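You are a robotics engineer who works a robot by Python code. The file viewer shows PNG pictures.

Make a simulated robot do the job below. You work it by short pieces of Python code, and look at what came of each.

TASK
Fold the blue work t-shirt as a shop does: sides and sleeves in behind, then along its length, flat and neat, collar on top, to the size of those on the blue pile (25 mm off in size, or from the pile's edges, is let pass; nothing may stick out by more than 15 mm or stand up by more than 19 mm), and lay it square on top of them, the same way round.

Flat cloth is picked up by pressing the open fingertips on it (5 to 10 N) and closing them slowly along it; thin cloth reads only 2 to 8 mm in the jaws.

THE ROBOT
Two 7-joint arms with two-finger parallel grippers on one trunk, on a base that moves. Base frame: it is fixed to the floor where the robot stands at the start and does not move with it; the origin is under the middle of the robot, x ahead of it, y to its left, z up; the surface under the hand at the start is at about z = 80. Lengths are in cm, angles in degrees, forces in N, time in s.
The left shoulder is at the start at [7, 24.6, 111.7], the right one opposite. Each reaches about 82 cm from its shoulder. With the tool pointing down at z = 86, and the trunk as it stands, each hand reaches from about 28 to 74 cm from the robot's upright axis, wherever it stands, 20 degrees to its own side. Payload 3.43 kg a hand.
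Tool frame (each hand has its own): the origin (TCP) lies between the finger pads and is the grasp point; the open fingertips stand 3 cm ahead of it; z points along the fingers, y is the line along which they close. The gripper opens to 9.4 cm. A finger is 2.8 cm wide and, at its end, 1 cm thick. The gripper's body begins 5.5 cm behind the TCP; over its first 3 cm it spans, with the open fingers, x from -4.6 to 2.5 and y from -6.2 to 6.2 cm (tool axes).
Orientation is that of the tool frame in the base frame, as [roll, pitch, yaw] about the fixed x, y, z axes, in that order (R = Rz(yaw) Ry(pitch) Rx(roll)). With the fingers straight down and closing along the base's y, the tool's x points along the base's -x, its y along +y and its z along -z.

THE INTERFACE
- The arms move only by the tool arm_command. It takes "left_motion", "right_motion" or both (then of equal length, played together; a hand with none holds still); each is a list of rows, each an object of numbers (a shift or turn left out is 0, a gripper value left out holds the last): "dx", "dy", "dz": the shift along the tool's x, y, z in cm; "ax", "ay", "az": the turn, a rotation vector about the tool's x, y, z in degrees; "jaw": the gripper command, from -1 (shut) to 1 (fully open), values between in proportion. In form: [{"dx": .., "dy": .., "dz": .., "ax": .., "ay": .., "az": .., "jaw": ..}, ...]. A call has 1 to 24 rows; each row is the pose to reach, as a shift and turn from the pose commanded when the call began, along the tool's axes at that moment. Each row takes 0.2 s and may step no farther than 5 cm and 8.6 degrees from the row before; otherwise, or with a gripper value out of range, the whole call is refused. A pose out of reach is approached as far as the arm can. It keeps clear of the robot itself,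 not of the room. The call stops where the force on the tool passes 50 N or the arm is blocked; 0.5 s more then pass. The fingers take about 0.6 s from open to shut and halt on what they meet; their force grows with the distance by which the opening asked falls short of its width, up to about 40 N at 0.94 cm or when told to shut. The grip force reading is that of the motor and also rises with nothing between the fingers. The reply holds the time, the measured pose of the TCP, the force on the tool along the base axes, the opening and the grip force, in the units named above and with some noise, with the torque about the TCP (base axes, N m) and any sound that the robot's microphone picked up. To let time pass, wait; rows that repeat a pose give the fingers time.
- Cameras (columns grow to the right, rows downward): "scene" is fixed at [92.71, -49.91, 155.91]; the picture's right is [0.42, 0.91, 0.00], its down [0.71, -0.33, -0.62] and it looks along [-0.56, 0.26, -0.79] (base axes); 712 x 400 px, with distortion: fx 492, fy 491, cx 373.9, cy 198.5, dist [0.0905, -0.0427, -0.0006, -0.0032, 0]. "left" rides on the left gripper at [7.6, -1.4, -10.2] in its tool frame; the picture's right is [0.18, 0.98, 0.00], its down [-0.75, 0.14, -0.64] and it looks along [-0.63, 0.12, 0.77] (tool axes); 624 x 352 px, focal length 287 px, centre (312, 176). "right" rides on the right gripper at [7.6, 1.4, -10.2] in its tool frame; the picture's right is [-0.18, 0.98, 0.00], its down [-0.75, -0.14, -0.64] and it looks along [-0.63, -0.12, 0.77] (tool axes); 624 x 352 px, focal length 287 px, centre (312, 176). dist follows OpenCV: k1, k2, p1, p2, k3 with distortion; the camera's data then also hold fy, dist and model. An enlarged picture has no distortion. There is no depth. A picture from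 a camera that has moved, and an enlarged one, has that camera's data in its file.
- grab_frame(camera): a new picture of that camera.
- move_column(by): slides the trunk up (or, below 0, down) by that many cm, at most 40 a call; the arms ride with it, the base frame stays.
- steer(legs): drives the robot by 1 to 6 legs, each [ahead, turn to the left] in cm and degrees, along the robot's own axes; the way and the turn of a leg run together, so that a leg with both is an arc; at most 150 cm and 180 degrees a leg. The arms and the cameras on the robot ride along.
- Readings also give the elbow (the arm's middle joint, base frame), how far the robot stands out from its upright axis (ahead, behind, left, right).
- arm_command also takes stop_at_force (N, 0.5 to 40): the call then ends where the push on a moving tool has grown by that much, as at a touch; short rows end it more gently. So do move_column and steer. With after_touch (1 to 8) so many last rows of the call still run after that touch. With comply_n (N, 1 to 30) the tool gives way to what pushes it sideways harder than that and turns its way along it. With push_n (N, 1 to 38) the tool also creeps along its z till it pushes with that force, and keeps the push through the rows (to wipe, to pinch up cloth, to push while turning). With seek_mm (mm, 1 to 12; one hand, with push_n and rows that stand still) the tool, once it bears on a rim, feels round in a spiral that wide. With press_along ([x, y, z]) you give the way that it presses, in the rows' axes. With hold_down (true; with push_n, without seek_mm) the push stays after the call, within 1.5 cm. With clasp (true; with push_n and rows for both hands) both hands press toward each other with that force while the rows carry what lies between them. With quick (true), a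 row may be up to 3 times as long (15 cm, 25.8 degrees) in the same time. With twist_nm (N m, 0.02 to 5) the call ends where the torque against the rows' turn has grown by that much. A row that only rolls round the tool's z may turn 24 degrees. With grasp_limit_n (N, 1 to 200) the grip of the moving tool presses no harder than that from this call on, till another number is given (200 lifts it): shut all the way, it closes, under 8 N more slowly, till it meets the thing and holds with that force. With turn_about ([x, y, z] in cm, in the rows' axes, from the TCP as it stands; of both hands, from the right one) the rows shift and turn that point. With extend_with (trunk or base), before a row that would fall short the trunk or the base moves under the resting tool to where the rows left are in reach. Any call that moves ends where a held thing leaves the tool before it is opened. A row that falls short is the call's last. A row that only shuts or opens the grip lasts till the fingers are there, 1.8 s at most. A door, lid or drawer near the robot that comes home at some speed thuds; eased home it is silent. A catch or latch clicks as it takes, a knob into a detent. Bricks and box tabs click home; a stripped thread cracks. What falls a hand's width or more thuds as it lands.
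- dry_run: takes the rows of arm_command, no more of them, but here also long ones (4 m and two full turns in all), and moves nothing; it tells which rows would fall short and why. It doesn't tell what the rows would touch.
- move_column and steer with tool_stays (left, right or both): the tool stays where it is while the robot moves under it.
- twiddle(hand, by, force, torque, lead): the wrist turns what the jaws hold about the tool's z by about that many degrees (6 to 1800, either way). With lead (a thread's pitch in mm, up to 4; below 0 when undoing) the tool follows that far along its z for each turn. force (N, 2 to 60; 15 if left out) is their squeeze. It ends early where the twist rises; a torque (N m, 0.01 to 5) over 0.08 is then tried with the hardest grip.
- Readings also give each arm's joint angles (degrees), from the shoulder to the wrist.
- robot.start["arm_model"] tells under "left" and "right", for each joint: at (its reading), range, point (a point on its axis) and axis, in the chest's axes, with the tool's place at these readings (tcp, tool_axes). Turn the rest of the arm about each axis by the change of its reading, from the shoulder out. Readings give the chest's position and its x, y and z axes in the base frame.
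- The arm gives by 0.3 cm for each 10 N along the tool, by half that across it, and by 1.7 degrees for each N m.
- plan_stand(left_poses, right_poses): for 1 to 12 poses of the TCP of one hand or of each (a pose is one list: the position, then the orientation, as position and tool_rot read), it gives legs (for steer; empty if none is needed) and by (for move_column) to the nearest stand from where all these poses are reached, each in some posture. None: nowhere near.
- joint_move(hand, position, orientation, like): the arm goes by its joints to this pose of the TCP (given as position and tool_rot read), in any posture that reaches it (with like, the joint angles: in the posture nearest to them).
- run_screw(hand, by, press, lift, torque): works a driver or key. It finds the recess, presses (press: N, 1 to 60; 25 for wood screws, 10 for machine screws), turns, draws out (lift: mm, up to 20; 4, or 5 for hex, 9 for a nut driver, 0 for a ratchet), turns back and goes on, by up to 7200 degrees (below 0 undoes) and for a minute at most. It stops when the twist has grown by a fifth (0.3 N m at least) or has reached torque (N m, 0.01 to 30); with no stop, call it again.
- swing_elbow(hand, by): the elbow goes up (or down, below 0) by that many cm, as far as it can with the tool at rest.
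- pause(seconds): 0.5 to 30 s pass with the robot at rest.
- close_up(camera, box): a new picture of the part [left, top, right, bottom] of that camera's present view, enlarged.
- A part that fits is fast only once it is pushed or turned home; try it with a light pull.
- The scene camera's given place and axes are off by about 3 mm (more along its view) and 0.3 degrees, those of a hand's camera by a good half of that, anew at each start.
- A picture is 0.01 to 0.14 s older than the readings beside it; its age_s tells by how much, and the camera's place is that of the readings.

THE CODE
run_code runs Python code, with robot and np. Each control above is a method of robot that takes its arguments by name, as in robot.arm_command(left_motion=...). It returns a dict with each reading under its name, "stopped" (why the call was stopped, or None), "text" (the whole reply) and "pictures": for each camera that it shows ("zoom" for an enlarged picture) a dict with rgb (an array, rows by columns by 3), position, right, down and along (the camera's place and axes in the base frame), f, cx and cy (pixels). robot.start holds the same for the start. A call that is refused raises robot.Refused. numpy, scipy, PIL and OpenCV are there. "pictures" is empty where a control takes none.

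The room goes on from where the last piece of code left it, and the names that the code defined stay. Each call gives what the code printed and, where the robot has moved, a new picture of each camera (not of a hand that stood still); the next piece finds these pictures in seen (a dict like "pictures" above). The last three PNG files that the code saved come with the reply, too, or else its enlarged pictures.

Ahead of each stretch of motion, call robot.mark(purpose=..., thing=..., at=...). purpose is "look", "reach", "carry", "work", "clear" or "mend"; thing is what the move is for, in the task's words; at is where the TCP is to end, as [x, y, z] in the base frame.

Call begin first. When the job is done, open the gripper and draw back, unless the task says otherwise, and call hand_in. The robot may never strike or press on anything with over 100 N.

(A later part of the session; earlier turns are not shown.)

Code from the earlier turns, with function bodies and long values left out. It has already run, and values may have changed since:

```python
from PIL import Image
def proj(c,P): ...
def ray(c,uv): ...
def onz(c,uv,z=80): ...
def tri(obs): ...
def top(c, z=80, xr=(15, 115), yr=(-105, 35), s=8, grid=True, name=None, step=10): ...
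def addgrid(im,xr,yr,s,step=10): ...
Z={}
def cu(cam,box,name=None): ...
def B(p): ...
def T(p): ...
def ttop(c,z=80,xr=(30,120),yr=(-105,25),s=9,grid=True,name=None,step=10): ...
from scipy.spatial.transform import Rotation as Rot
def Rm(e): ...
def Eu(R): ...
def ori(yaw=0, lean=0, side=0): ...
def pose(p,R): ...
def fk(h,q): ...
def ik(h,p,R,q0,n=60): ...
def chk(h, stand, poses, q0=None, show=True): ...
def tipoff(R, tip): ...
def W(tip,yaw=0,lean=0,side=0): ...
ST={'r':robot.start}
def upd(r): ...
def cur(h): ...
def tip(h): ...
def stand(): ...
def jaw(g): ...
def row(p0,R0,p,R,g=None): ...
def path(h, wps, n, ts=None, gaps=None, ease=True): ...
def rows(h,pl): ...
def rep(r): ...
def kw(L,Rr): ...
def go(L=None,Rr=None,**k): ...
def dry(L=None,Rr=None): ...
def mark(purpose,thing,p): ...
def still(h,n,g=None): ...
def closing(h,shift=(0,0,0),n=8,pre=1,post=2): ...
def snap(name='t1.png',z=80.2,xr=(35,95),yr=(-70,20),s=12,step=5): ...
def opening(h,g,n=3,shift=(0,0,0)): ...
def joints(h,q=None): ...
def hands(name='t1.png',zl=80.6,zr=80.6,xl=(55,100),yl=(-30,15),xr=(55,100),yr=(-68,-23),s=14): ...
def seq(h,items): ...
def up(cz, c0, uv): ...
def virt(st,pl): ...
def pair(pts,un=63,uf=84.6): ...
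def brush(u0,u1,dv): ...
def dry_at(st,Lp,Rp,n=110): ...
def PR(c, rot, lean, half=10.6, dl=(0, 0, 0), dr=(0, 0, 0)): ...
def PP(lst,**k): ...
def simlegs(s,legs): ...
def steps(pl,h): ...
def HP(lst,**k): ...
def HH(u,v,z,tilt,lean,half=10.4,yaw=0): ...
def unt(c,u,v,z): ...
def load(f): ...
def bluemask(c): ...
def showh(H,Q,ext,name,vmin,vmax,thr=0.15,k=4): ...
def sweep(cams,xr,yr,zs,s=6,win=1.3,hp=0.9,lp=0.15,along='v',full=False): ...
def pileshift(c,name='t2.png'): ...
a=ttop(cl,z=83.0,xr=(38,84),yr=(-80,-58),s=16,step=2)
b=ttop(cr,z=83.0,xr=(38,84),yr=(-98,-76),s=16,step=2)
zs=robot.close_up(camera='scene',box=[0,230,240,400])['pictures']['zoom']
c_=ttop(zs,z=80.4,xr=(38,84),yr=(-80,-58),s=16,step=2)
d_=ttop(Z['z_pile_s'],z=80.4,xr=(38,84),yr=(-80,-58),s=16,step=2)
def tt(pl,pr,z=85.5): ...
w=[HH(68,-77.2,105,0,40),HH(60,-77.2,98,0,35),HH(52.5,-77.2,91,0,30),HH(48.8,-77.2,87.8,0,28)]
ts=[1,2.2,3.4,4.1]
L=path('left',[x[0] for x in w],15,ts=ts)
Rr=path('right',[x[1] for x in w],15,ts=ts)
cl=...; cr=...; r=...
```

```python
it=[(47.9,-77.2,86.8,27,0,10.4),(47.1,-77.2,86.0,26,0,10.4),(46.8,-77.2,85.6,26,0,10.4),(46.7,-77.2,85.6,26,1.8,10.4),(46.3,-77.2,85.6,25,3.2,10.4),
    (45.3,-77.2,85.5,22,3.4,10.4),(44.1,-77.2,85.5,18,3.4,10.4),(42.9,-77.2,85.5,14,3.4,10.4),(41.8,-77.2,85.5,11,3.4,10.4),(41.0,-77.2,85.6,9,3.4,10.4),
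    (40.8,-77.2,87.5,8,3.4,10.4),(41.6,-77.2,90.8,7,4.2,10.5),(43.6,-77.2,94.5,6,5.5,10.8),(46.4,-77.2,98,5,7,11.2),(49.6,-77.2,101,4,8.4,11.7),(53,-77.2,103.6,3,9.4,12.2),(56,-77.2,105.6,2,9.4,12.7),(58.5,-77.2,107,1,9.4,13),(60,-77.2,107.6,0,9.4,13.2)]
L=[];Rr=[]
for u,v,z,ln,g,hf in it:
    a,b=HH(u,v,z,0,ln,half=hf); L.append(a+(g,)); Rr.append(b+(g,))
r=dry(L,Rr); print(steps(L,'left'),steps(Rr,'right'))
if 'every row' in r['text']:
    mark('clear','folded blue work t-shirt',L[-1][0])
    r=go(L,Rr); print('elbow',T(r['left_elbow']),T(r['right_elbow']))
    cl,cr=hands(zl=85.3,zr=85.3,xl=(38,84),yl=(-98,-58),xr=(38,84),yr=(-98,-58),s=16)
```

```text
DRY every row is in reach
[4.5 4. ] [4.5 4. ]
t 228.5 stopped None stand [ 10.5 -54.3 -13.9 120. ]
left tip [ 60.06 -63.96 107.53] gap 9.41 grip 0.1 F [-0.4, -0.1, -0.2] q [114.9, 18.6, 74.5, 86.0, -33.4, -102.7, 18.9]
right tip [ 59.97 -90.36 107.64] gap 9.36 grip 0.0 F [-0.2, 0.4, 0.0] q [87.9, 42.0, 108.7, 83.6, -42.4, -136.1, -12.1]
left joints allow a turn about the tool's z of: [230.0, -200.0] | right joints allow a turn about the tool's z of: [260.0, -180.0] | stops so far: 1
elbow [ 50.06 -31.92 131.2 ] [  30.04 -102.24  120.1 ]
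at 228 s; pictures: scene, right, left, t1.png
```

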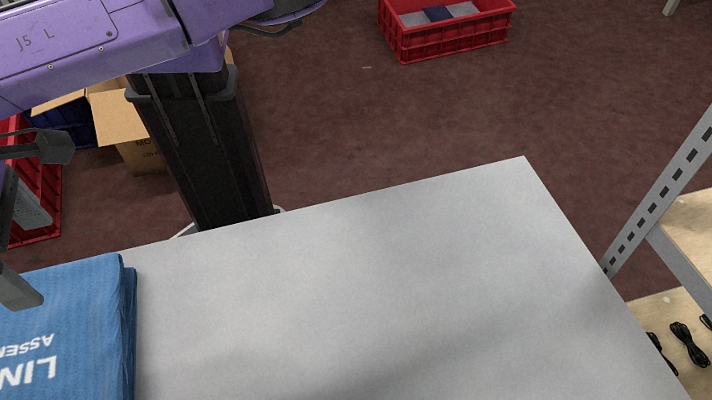

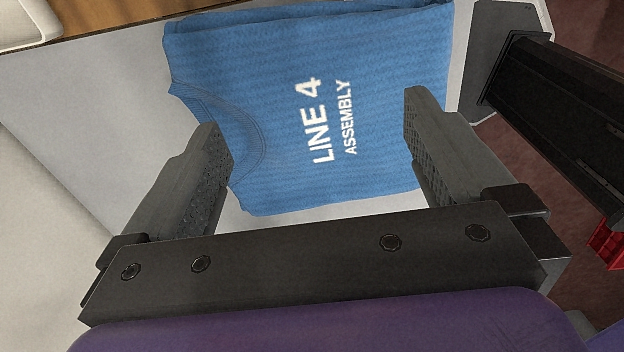

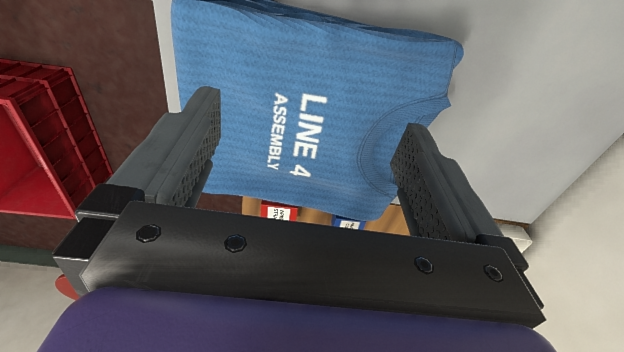

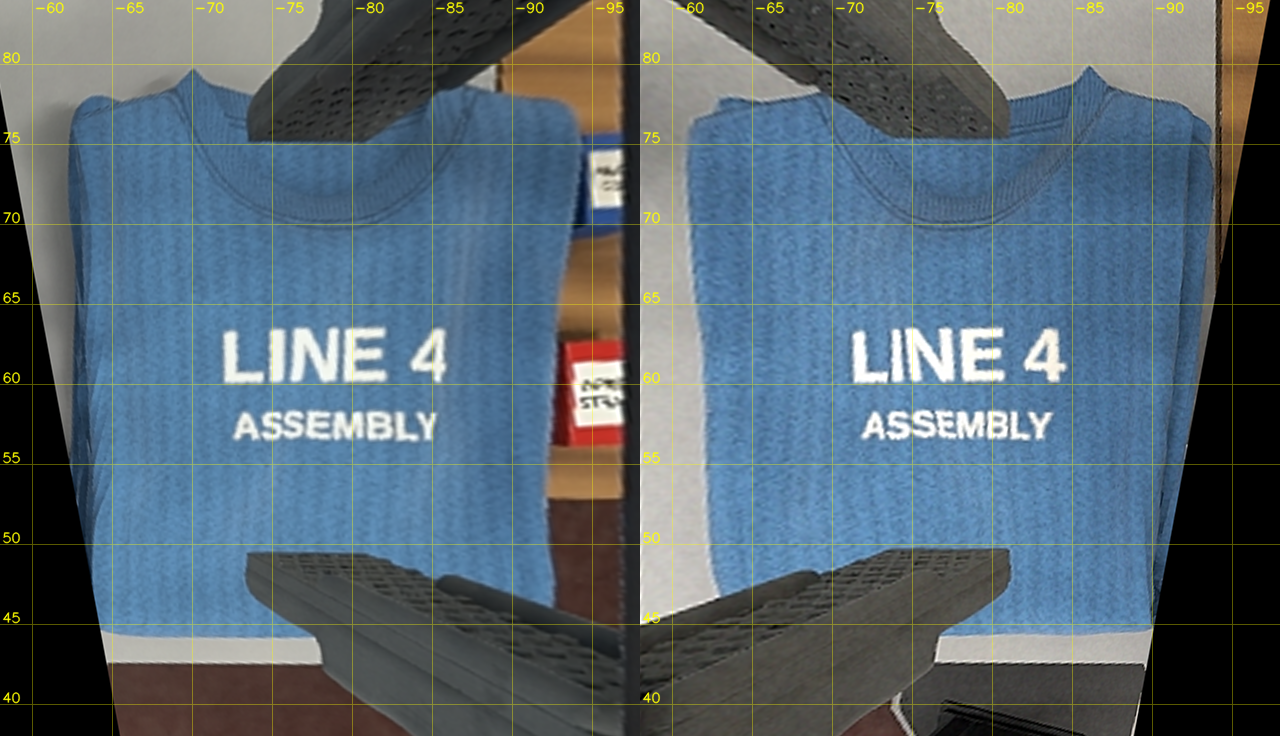

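```python
ZL=robot.close_up(camera='left',box=[160,0,480,230])['pictures']['zoom']
ZR=robot.close_up(camera='right',box=[150,0,470,230])['pictures']['zoom']
zr=cu('right',[150,0,330,100],'z1'); zl=cu('left',[300,0,480,100],'z2')
ZS=robot.close_up(camera='scene',box=[0,240,200,400])['pictures']['zoom']
H,Q,ext=sweep([ZL,ZR,ZS],(41,82),(-96,-60),np.arange(83.5,88.5,0.1),win=1.6,along='u'); showh(H,Q,ext,'t1.png',84,88,thr=0.08); print(np.percentile(Q,[10,50,90]))
```

```text
[0.02 0.21 0.39]
at 228 s; pictures: z1.png, z2.png, t1.png
```

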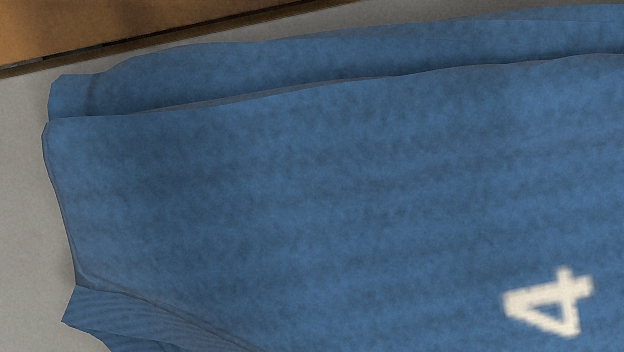

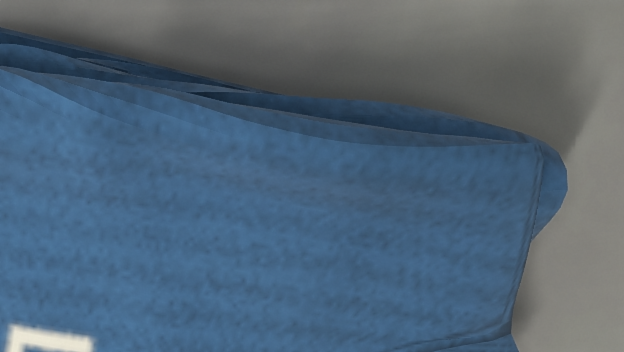

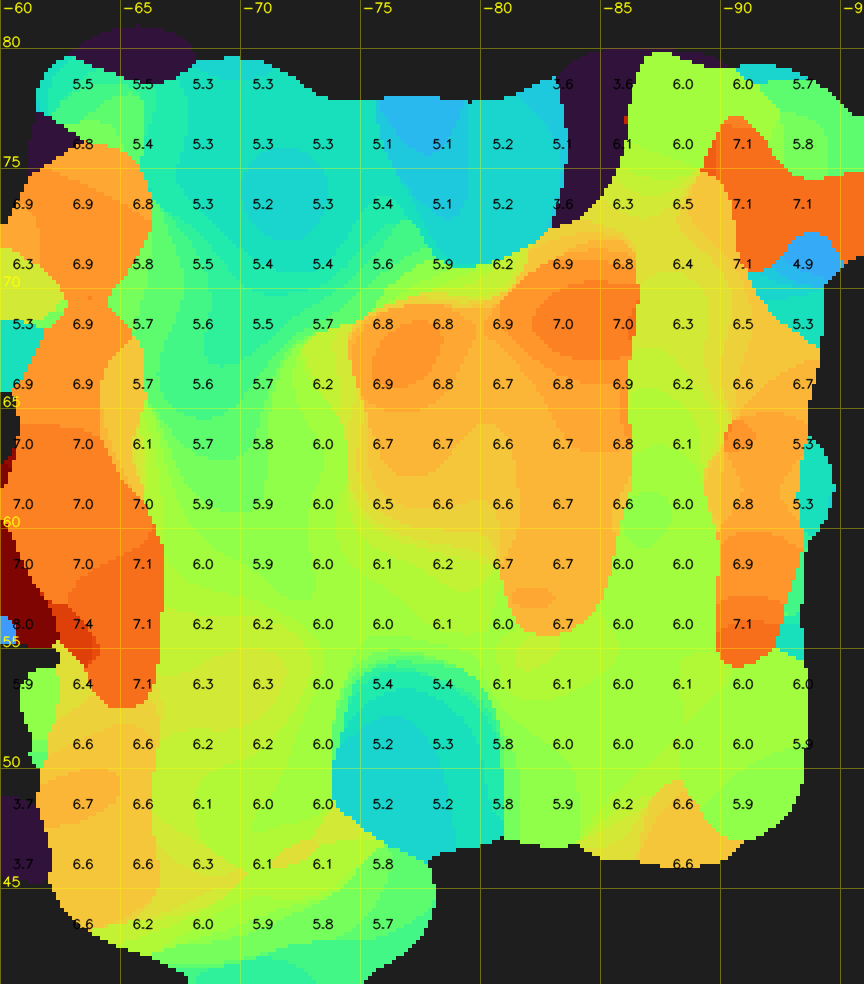

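```python
def FC(u,v,z,s=60,az=0,g=9.4):
    # pose of the right hand with the lower finger's lower tip edge at (u,v,z)
    R=Rot.from_euler('z',az,degrees=True).as_matrix()@ori(0,0,s); y=T(R[:,1]); y=y if y[2]>0 else -y
    return (tipoff(R,np.array([u,v,z])+(g/2+1)*y),R)
s0=stand()
for d in (0,8,12,16):
  for az in (0,-15):
    st=tuple(simlegs(s0,[(d,0)]))+(120,)
    pl=[W([66,-94,103],45,0,25),FC(71.5,-97,88,60,az),FC(71.5,-93.1,84,60,az),FC(71.5,-86.5,84,60,az),FC(71.5,-94,90,60,az)]
    r=robot.dry_run(right_motion=rows('right',virt(st,pl))); print(d,az,r['text'][:130])
```

```text
0 0 right hand would fall short: row 2, 3, 4, 5 (row 2: the arm is stretched; short by 9.5 cm and 43.0 degrees; no clear posture reach
0 -15 right hand would fall short: row 2, 3, 4, 5 (row 2: the arm is stretched; short by 8.4 cm and 44.0 degrees; no clear posture reach
8 0 right hand would fall short: row 2 (row 2: the arm is stretched; short by 0.5 cm and 2.0 degrees; another posture of the arm reach
8 -15 every row is in reach
12 0 every row is in reach
12 -15 every row is in reach
16 0 every row is in reach
16 -15 every row is in reach
at 228 s; pictures: scene
```

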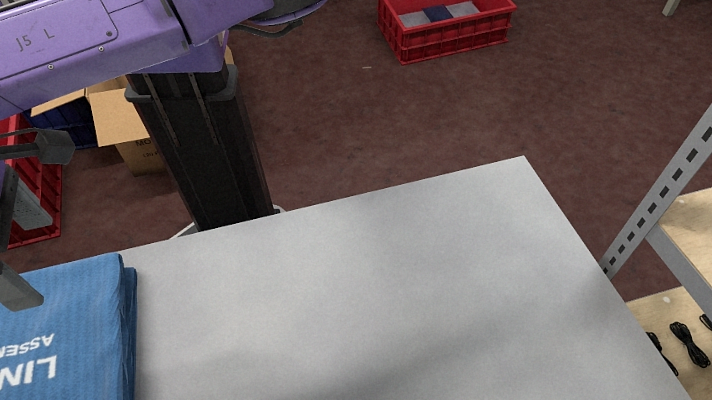

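```python
import inspect
print(stand(), tip('left'), tip('right'))
```

```text
(np.float64(10.548562236333039), np.float64(-54.26516317810358), np.float64(-13.883322354595013), np.float64(119.95)) [ 60.06 -63.96 107.53] [ 59.97 -90.36 107.64]
at 228 s; pictures: none, as the robot has not moved
```

```python
cl,cr=hands(zl=85.3,zr=85.3,xl=(38,86),yl=(-100,-55),xr=(38,86),yr=(-100,-55),s=14)
cs=robot.grab_frame(camera='scene')['pictures']['scene']
Image.fromarray(cs['rgb']).resize((1424,800)).save('t2.png')
Image.fromarray(np.hstack([cl['rgb'],cr['rgb']])).save('t3.png')
print(T(cl['position']),T(cr['position']),T(cs['position']))
```

```text
[ 58.79 -56.31 120.77] [ 58.52 -98.02 120.81] [ 98.69 -36.69 155.91]
at 228 s; pictures: t1.png, t2.png, t3.png
```

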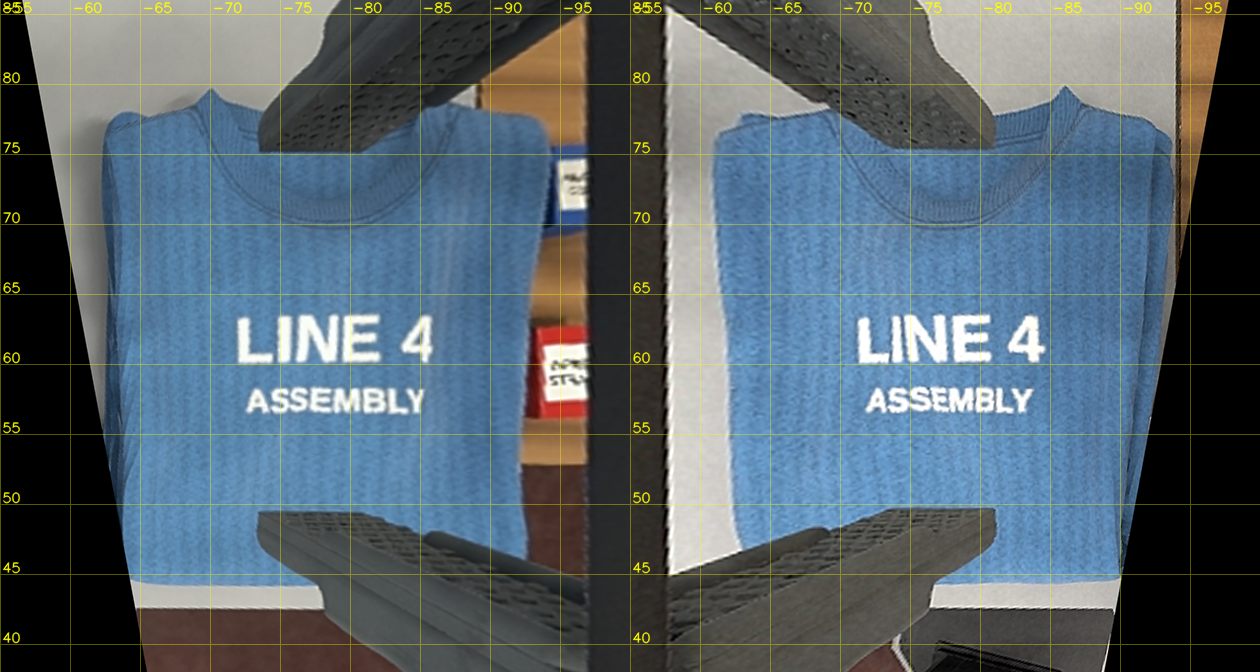

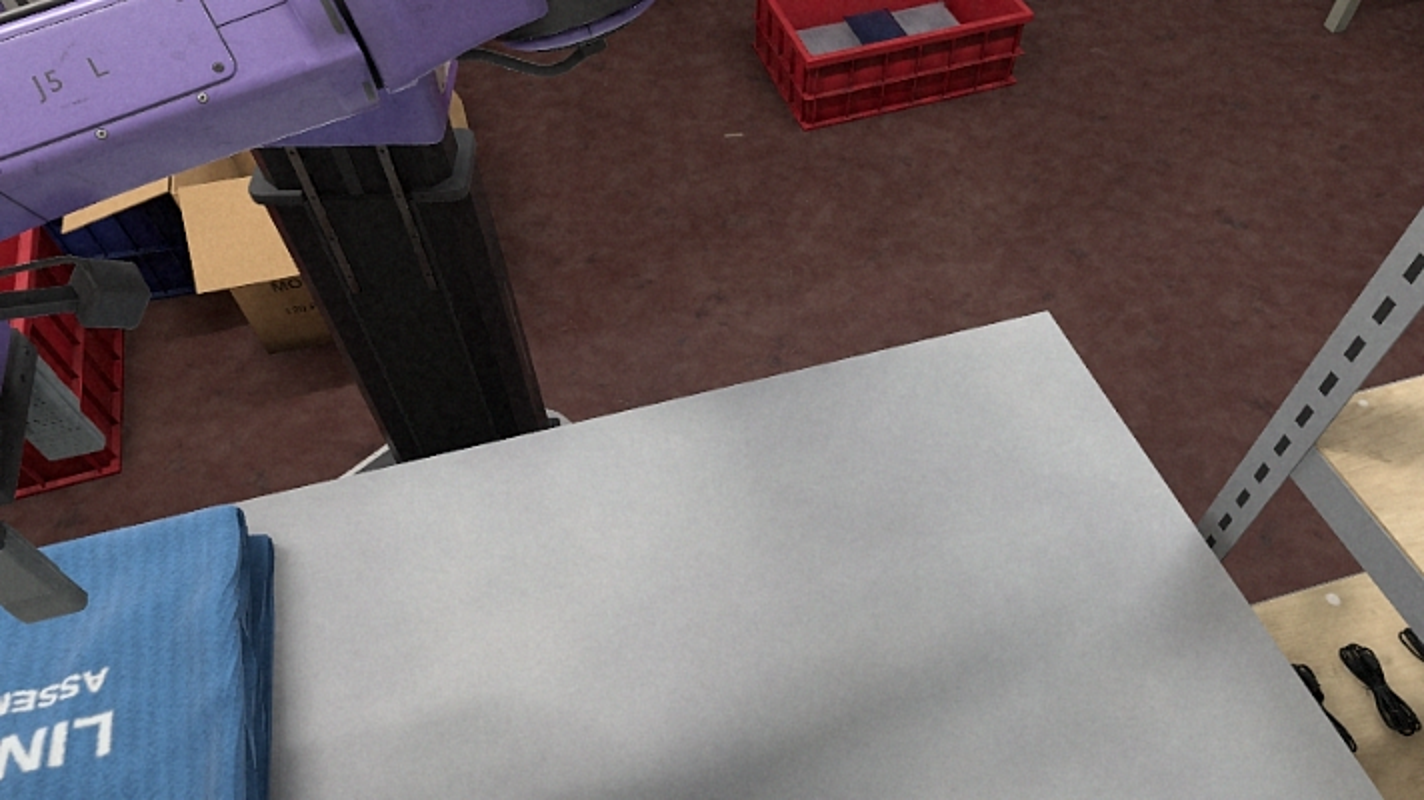

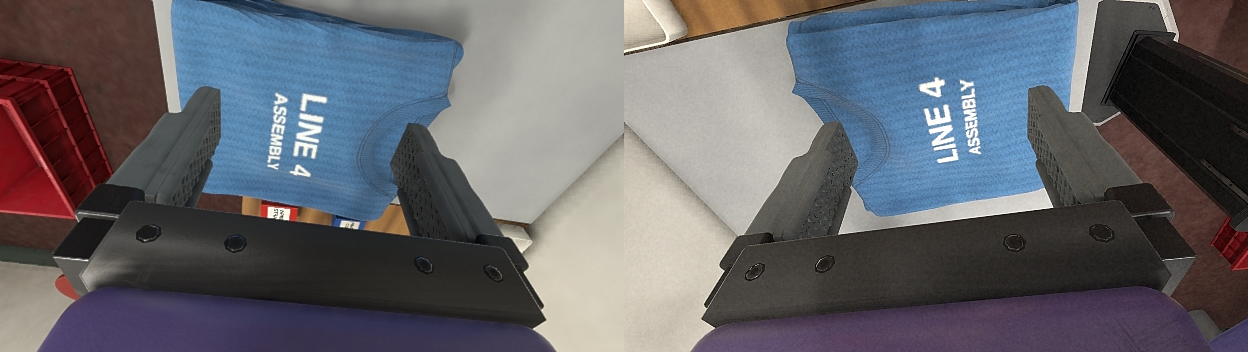

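```python
c=cu('right',[140,0,330,107],'z1')
c2=cu('right',[300,0,490,107],'z2')
print(ST['r']['text'])
st=np.array(stand()[:3]); s2=simlegs(st,[[12,0]]); print(s2)
```

```text
clock: 228.5
left_position: [50.73, -71.61, 110.53]
left_tool_rot: [-179.5, 0.1, 82.0]
left_ft_force: [-0.4, -0.1, -0.2]
left_wrist_torque: [0.01, -0.04, 0.01]
left_finger_gap: 9.41
left_gripper_force: 0.1
left_joint angles: [114.9, 18.6, 74.5, 86.0, -33.4, -102.7, 18.9]
left_elbow: [45.2, -38.5, 131.2]
right_position: [46.98, -97.75, 110.64]
right_tool_rot: [-179.9, 0.1, -97.8]
right_ft_force: [-0.2, 0.4, 0.0]
right_wrist_torque: [-0.05, -0.03, 0.01]
right_finger_gap: 9.36
right_gripper_force: 0.0
right_joint angles: [87.9, 42.0, 108.7, 83.6, -42.4, -136.1, -12.1]
right_elbow: [15.7, -105.4, 120.1]
left joints allow a turn about the tool's z of: [230.0, -200.0]
right joints allow a turn about the tool's z of: [260.0, -180.0]
trunk travel left (down, up): [-78.0, 6.0]
robot x, y, heading: [3.25, -55.33, -21.7]
stands out: [63.0, 27.0, 38.0, 50.0]
chest position: [2.99, -55.2, 119.95]
chest axes: [[0.9286, -0.3711, 0.0], [0.3711, 0.9286, 0.0003], [-0.0001, -0.0003, 1.0]]
stops so far: 1
[ 22.2  -57.14 -13.88]
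at 228 s; pictures: z1.png, z2.png
```

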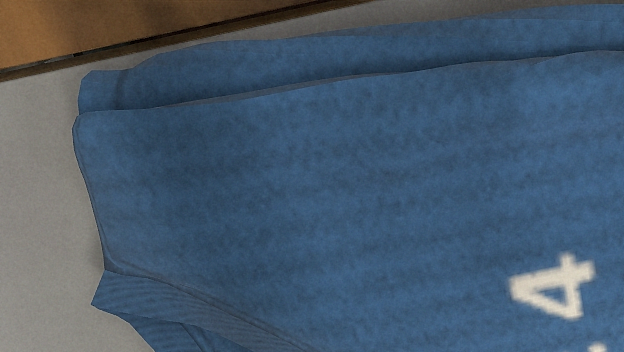

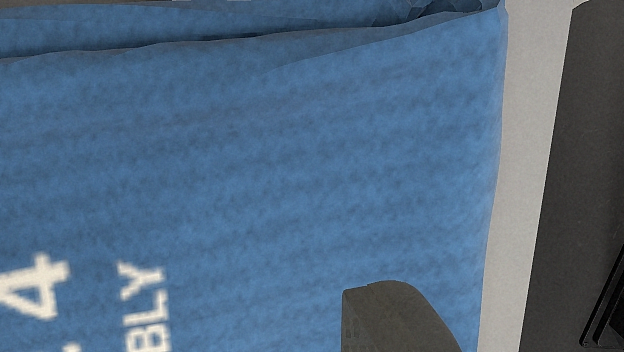

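```python
print(ST.keys()); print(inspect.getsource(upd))
wps=[W([66,-94,103],45,0,25),FC(71.5,-97,88),FC(71.5,-93.1,84.0),FC(71.5,-90.3,84.05),FC(71.5,-86.7,84.05)]
for d in (0,4,8,12):
    s2=simlegs(st,[[d,0]])
    print(d,dry_at([*s2,119.95],[ (cur('left')[0]+np.r_[s2[:2]-st[:2],0],cur('left')[1]) ]*len(wps),wps,200))
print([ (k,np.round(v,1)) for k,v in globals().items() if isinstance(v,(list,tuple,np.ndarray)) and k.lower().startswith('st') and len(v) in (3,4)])
```

```text
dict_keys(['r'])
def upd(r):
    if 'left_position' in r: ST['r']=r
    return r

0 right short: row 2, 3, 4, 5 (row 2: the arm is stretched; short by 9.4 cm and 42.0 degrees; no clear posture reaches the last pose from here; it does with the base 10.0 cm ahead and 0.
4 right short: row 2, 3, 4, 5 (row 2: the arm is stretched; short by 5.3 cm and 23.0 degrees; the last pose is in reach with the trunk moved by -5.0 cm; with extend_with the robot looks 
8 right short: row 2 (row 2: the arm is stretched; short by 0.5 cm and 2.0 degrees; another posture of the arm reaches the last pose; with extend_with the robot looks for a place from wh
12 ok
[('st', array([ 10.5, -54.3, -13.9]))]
at 228 s; pictures: scene
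```

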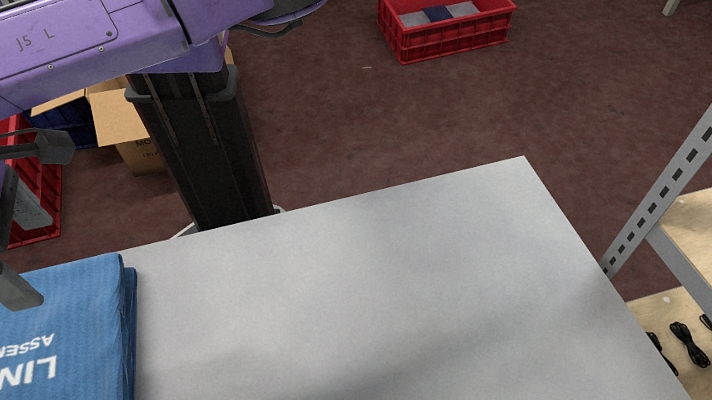

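```python
s2=simlegs(st,[[10,0]])
print(dry_at([*s2,119.95],[ (cur('left')[0]+np.r_[s2[:2]-st[:2],0],cur('left')[1]) ]*len(wps),wps,200))
mark('reach','blue work t-shirt (right edge)',[71.5,-93,88])
r=upd(robot.steer(legs=[[10.5,0]])); rep(r)
cl,cr=hands(zl=85.3,zr=85.3,xl=(38,86),yl=(-100,-55),xr=(38,86),yr=(-100,-55),s=14)
```

```text
ok
t 230.6 stopped None stand [ 20.8 -56.8 -13.9 120. ]
left tip [ 70.29 -66.49 107.51] gap 9.41 grip 0.0 F [0.0, -0.4, -0.5] q [115.0, 18.6, 74.5, 86.1, -33.4, -102.7, 19.0]
right tip [ 70.21 -92.9  107.56] gap 9.36 grip 0.1 F [0.4, -0.1, 0.5] q [87.8, 42.1, 108.8, 83.8, -42.6, -135.9, -12.2]
stops so far: 1
at 231 s; pictures: scene, right, left, t1.png
```

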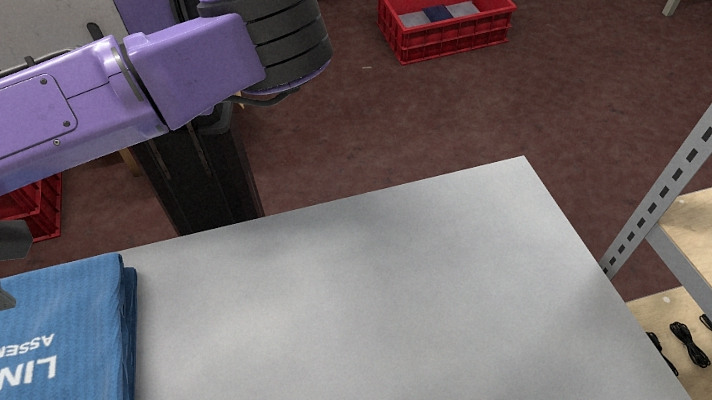

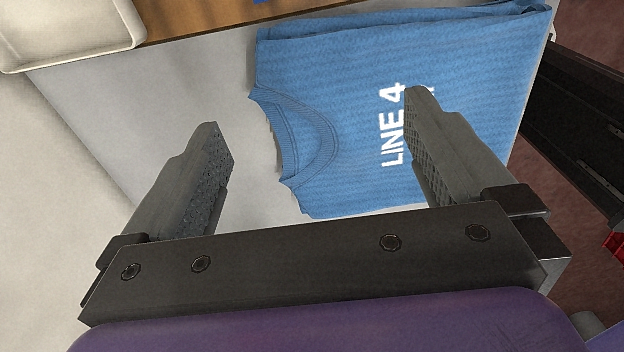

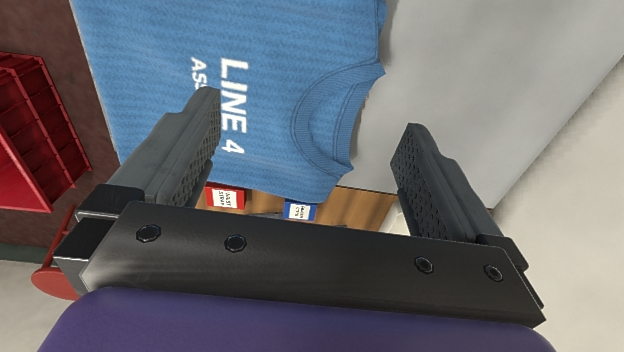

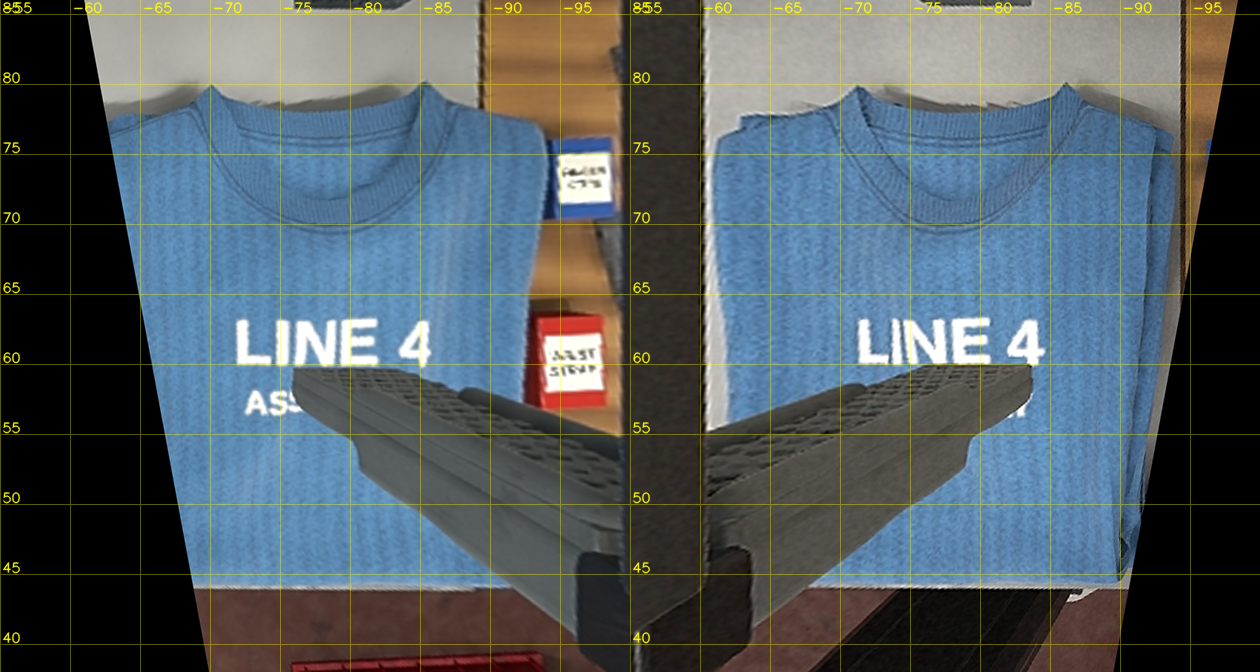

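```python
w=[W([70.5,-93.5,101],45,0,28),FC(71.5,-95.5,86.2)]
pl=path('right',w,18); print(steps(pl,'right')); r=dry(None,pl)
if 'every row' in r['text']:
    mark('reach','blue work t-shirt (right edge)',w[-1][0]); go(None,pl)
    cR1=robot.grab_frame(camera='right')['pictures']['right']; print(T(cR1['position']))
```

```text
[1.3 7.1]
DRY every row is in reach
t 234.8 stopped None stand [ 20.7 -56.8 -13.9 120. ]
left tip [ 70.22 -66.47 107.56] gap 9.41 grip 0.1 F [0.1, -0.1, -0.1] q [115.0, 18.6, 74.5, 86.1, -33.4, -102.7, 18.9]
right tip [ 71.37 -92.65  91.15] gap 9.36 grip 0.0 F [-0.9, 0.9, 2.0] q [66.2, 37.4, 105.4, 41.4, -7.4, -113.0, 19.8]
right joints allow a turn about the tool's z of: [160.0, -200.0] | stops so far: 1
[  63.74 -103.42   98.93]
at 235 s; pictures: scene, right
```

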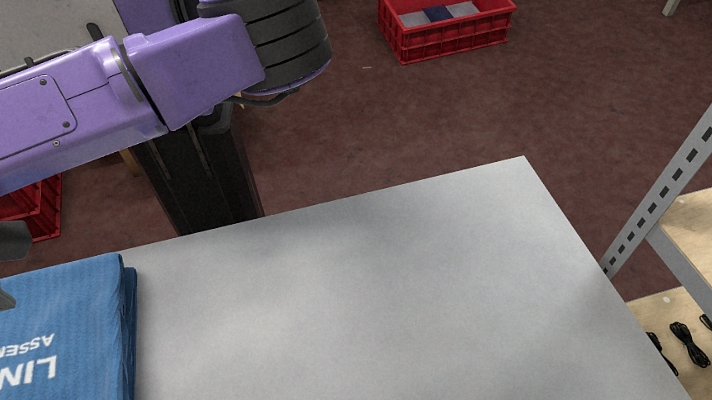

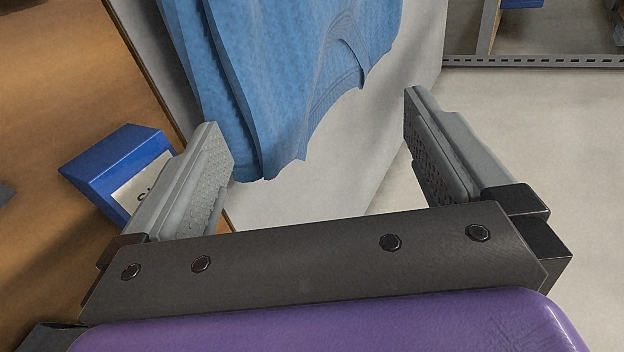

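```python
cz=cu('right',[110,0,430,190],'z1')
ims=[]
for z in (83.0,84.0,85.0,86.0):
    ims.append(np.vstack([ttop(c,z=z,xr=(60,80),yr=(-97,-86),s=22,step=2) for c in (cr,cz)]))
Image.fromarray(np.hstack(ims)).save('t1.png')
```

```text
at 235 s; pictures: z1.png, t1.png
```

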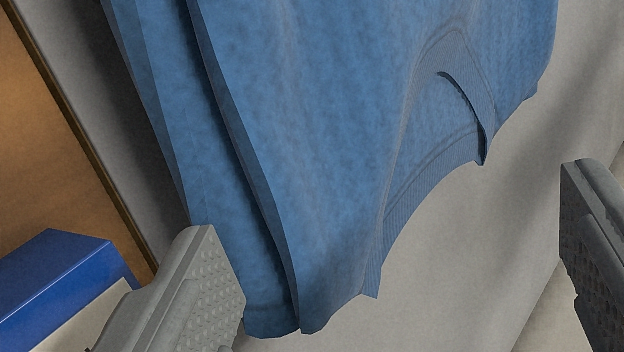

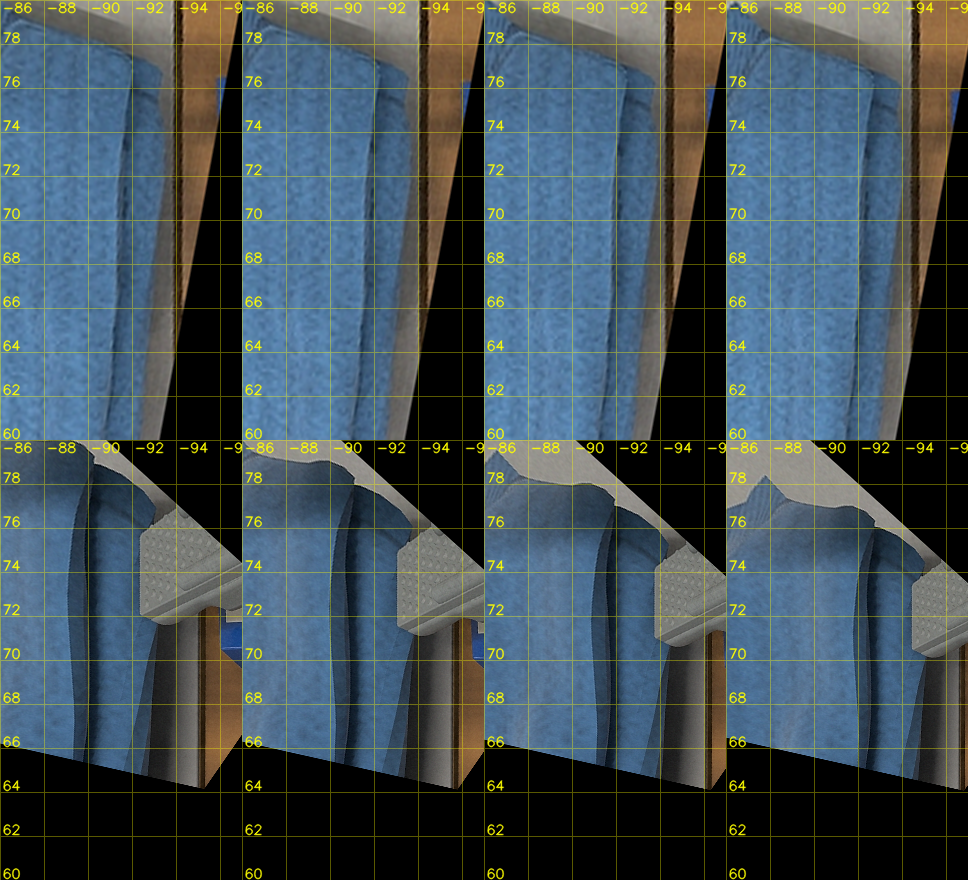

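```python
def fc_now():
    p,R=cur('right'); y=T(R[:,1]); y=y if y[2]>0 else -y
    return np.round(tip('right')-(ST['r']['right_finger_gap']/2+1)*y,2)
print(fc_now())
w=[FC(71.6,-93.3,84.05),FC(71.6,-90.2,84.1)]
pl=path('right',w,10); print(steps(pl,'right'))
mark('work','blue work t-shirt (tuck the right edge in)',w[-1][0]); go(None,pl,stop_at_force=5)
print(fc_now())
cz2=cu('right',[110,0,430,190],'z1')
```

```text
[ 71.37 -95.49  86.23]
[0.7 0. ]
t 237.8 stopped None stand [ 20.7 -56.8 -13.9 120. ]
left tip [ 70.22 -66.49 107.55] gap 9.41 grip 0.2 F [-0.2, -0.1, -0.2] q [115.0, 18.6, 74.5, 86.1, -33.4, -102.7, 18.9]
right tip [ 71.67 -87.49  89.05] gap 9.36 grip 0.7 F [-0.4, -1.8, 2.7] q [62.5, 37.4, 106.3, 50.4, -14.3, -101.8, 18.0]
right joints allow a turn about the tool's z of: [170.0, -200.0] | stops so far: 1
[ 71.68 -90.34  84.13]
at 238 s; pictures: scene, right, z1.png
```

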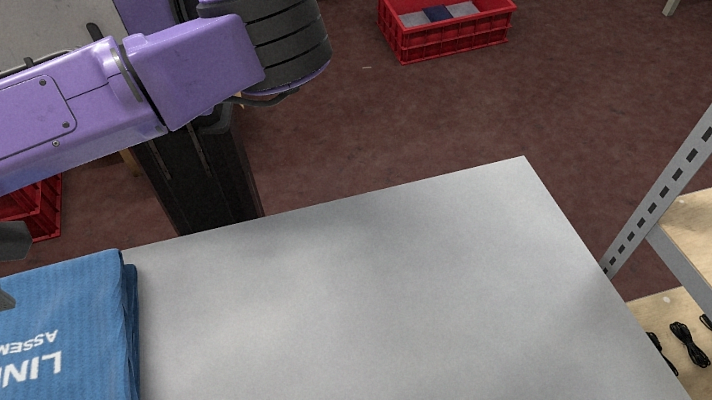

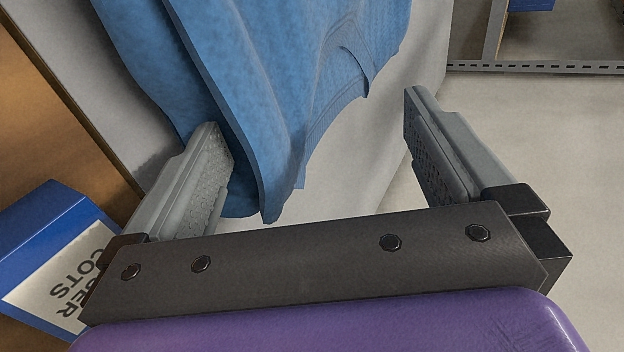

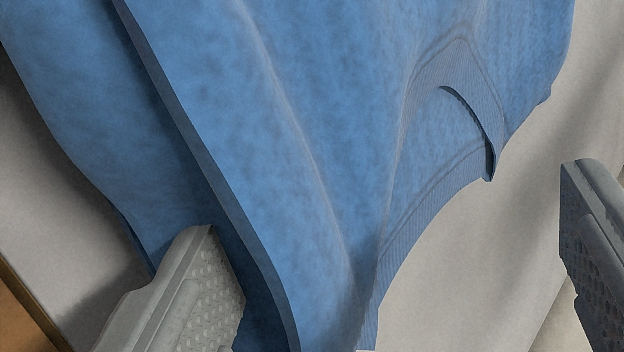

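```python
cs2=robot.grab_frame(camera='scene')['pictures']['scene']
cl2=robot.grab_frame(camera='left')['pictures']['left']
cr2=robot.grab_frame(camera='right')['pictures']['right']
a=np.hstack([ttop(c,z=83.3,xr=(38,72),yr=(-80,-56),s=22,step=2) for c in (cs,cs2)]); Image.fromarray(a).save('t1.png')
a=np.hstack([ttop(c,z=85.8,xr=(38,86),yr=(-100,-58),s=15,step=5) for c in (cl,cl2)]); Image.fromarray(a).save('t2.png')
ims=[]
for z in (83.0,84.0,85.0,86.0,87):
    ims.append(np.vstack([ttop(c,z=z,xr=(60,80),yr=(-97,-84),s=20,step=2) for c in (cz,cz2)]))
Image.fromarray(np.hstack(ims)).save('t3.png')
```

```text
at 238 s; pictures: t1.png, t2.png, t3.png
```

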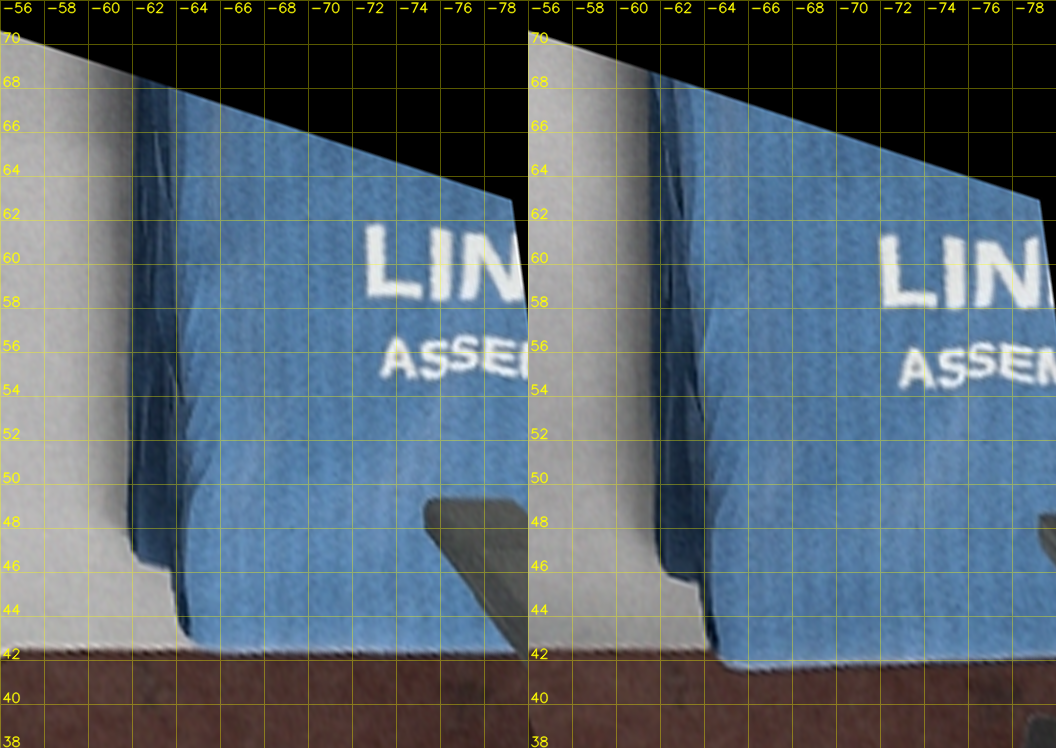

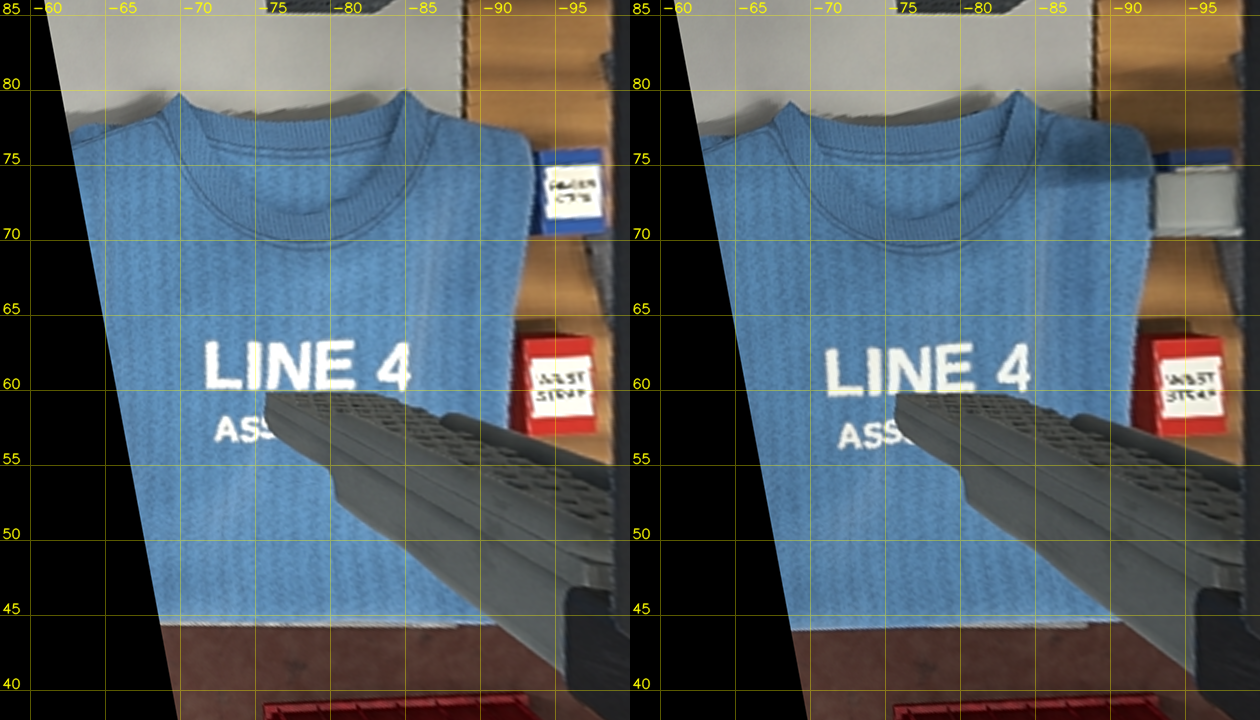

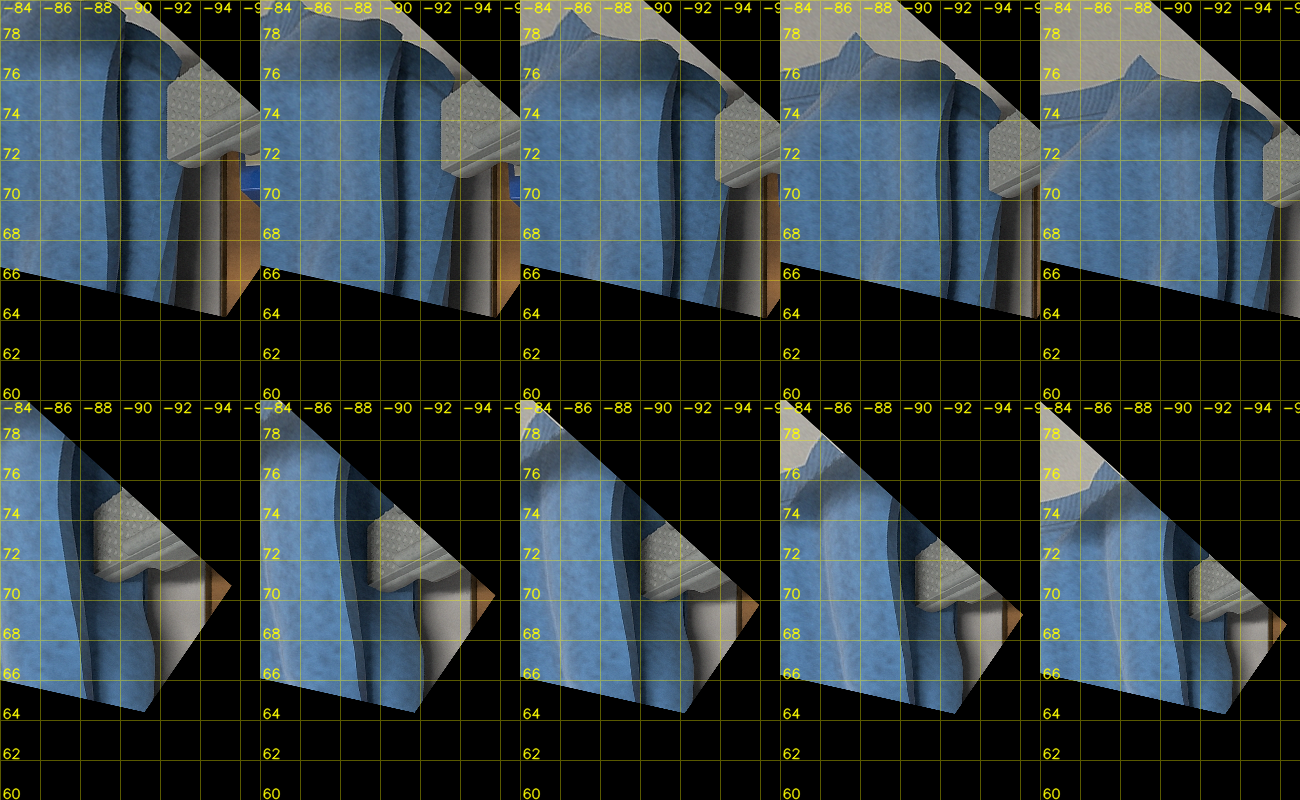

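```python
czl=cu('left',[230,60,420,215],'z2')
print(czl['rgb'].shape)
czr=cu('right',[60,0,460,230],'z1')
H,Q,ext=sweep([cl2,cr2],(58,82),(-96,-68),np.arange(83,90,0.1),win=1.2,along='u'); showh(H,Q,ext,'t1.png',84,89,0.12)
```

```text
(352, 624, 3)
at 238 s; pictures: z2.png, z1.png, t1.png
```

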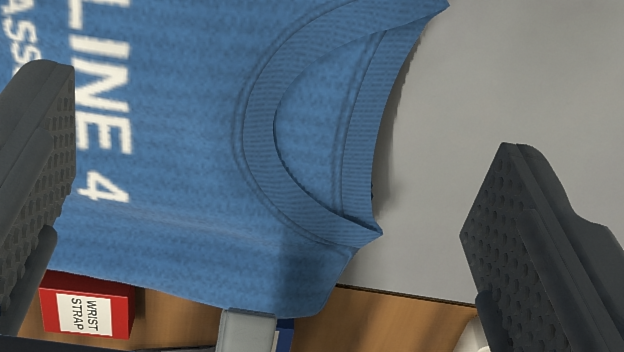

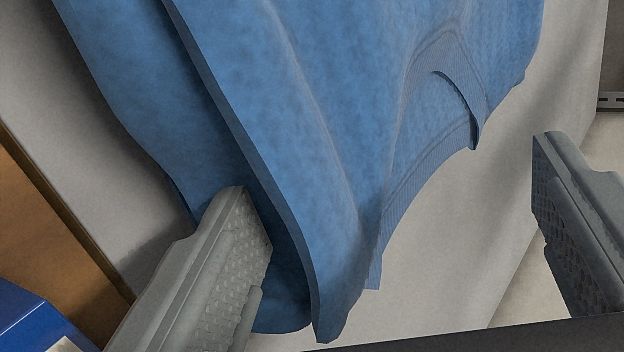

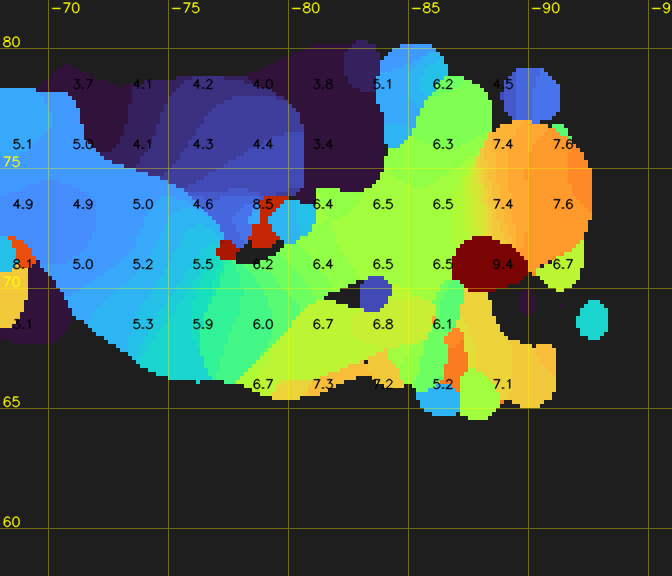

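```python
w=[FC(71.6,-90.1,84.5),FC(71.6,-87.3,84.65)]
pl=path('right',w,9,ts=[1,4]); print(steps(pl,'right'))
mark('work','blue work t-shirt (tuck the right edge in)',w[-1][0]); go(None,pl,stop_at_force=4)
print(fc_now())
cs3=robot.grab_frame(camera='scene')['pictures']['scene']
cl3=robot.grab_frame(camera='left')['pictures']['left']
cr3=robot.grab_frame(camera='right')['pictures']['right']
czr3=cu('right',[20,0,460,250],'z1')
a=np.hstack([ttop(c,z=83.3,xr=(38,72),yr=(-80,-56),s=22,step=2) for c in (cs2,cs3)]); Image.fromarray(a).save('t1.png')
a=np.hstack([ttop(c,z=85.8,xr=(38,86),yr=(-100,-58),s=15,step=5) for c in (cl2,cl3)]); Image.fromarray(a).save('t2.png')
```

```text
[0.5 0.1]
t 240.9 stopped None stand [ 20.7 -56.8 -13.9 119.9]
left tip [ 70.2  -66.48 107.56] gap 9.41 grip 0.1 F [0.1, -0.1, 0.0] q [115.0, 18.6, 74.5, 86.1, -33.4, -102.7, 19.0]
right tip [ 71.56 -84.36  89.61] gap 9.36 grip 0.0 F [-1.0, -0.9, 1.9] q [61.5, 38.4, 106.8, 57.7, -17.7, -95.9, 19.7]
right joints allow a turn about the tool's z of: [170.0, -200.0] | stops so far: 1
[ 71.56 -87.21  84.69]
at 241 s; pictures: scene, right, z1.png, t1.png, t2.png
```

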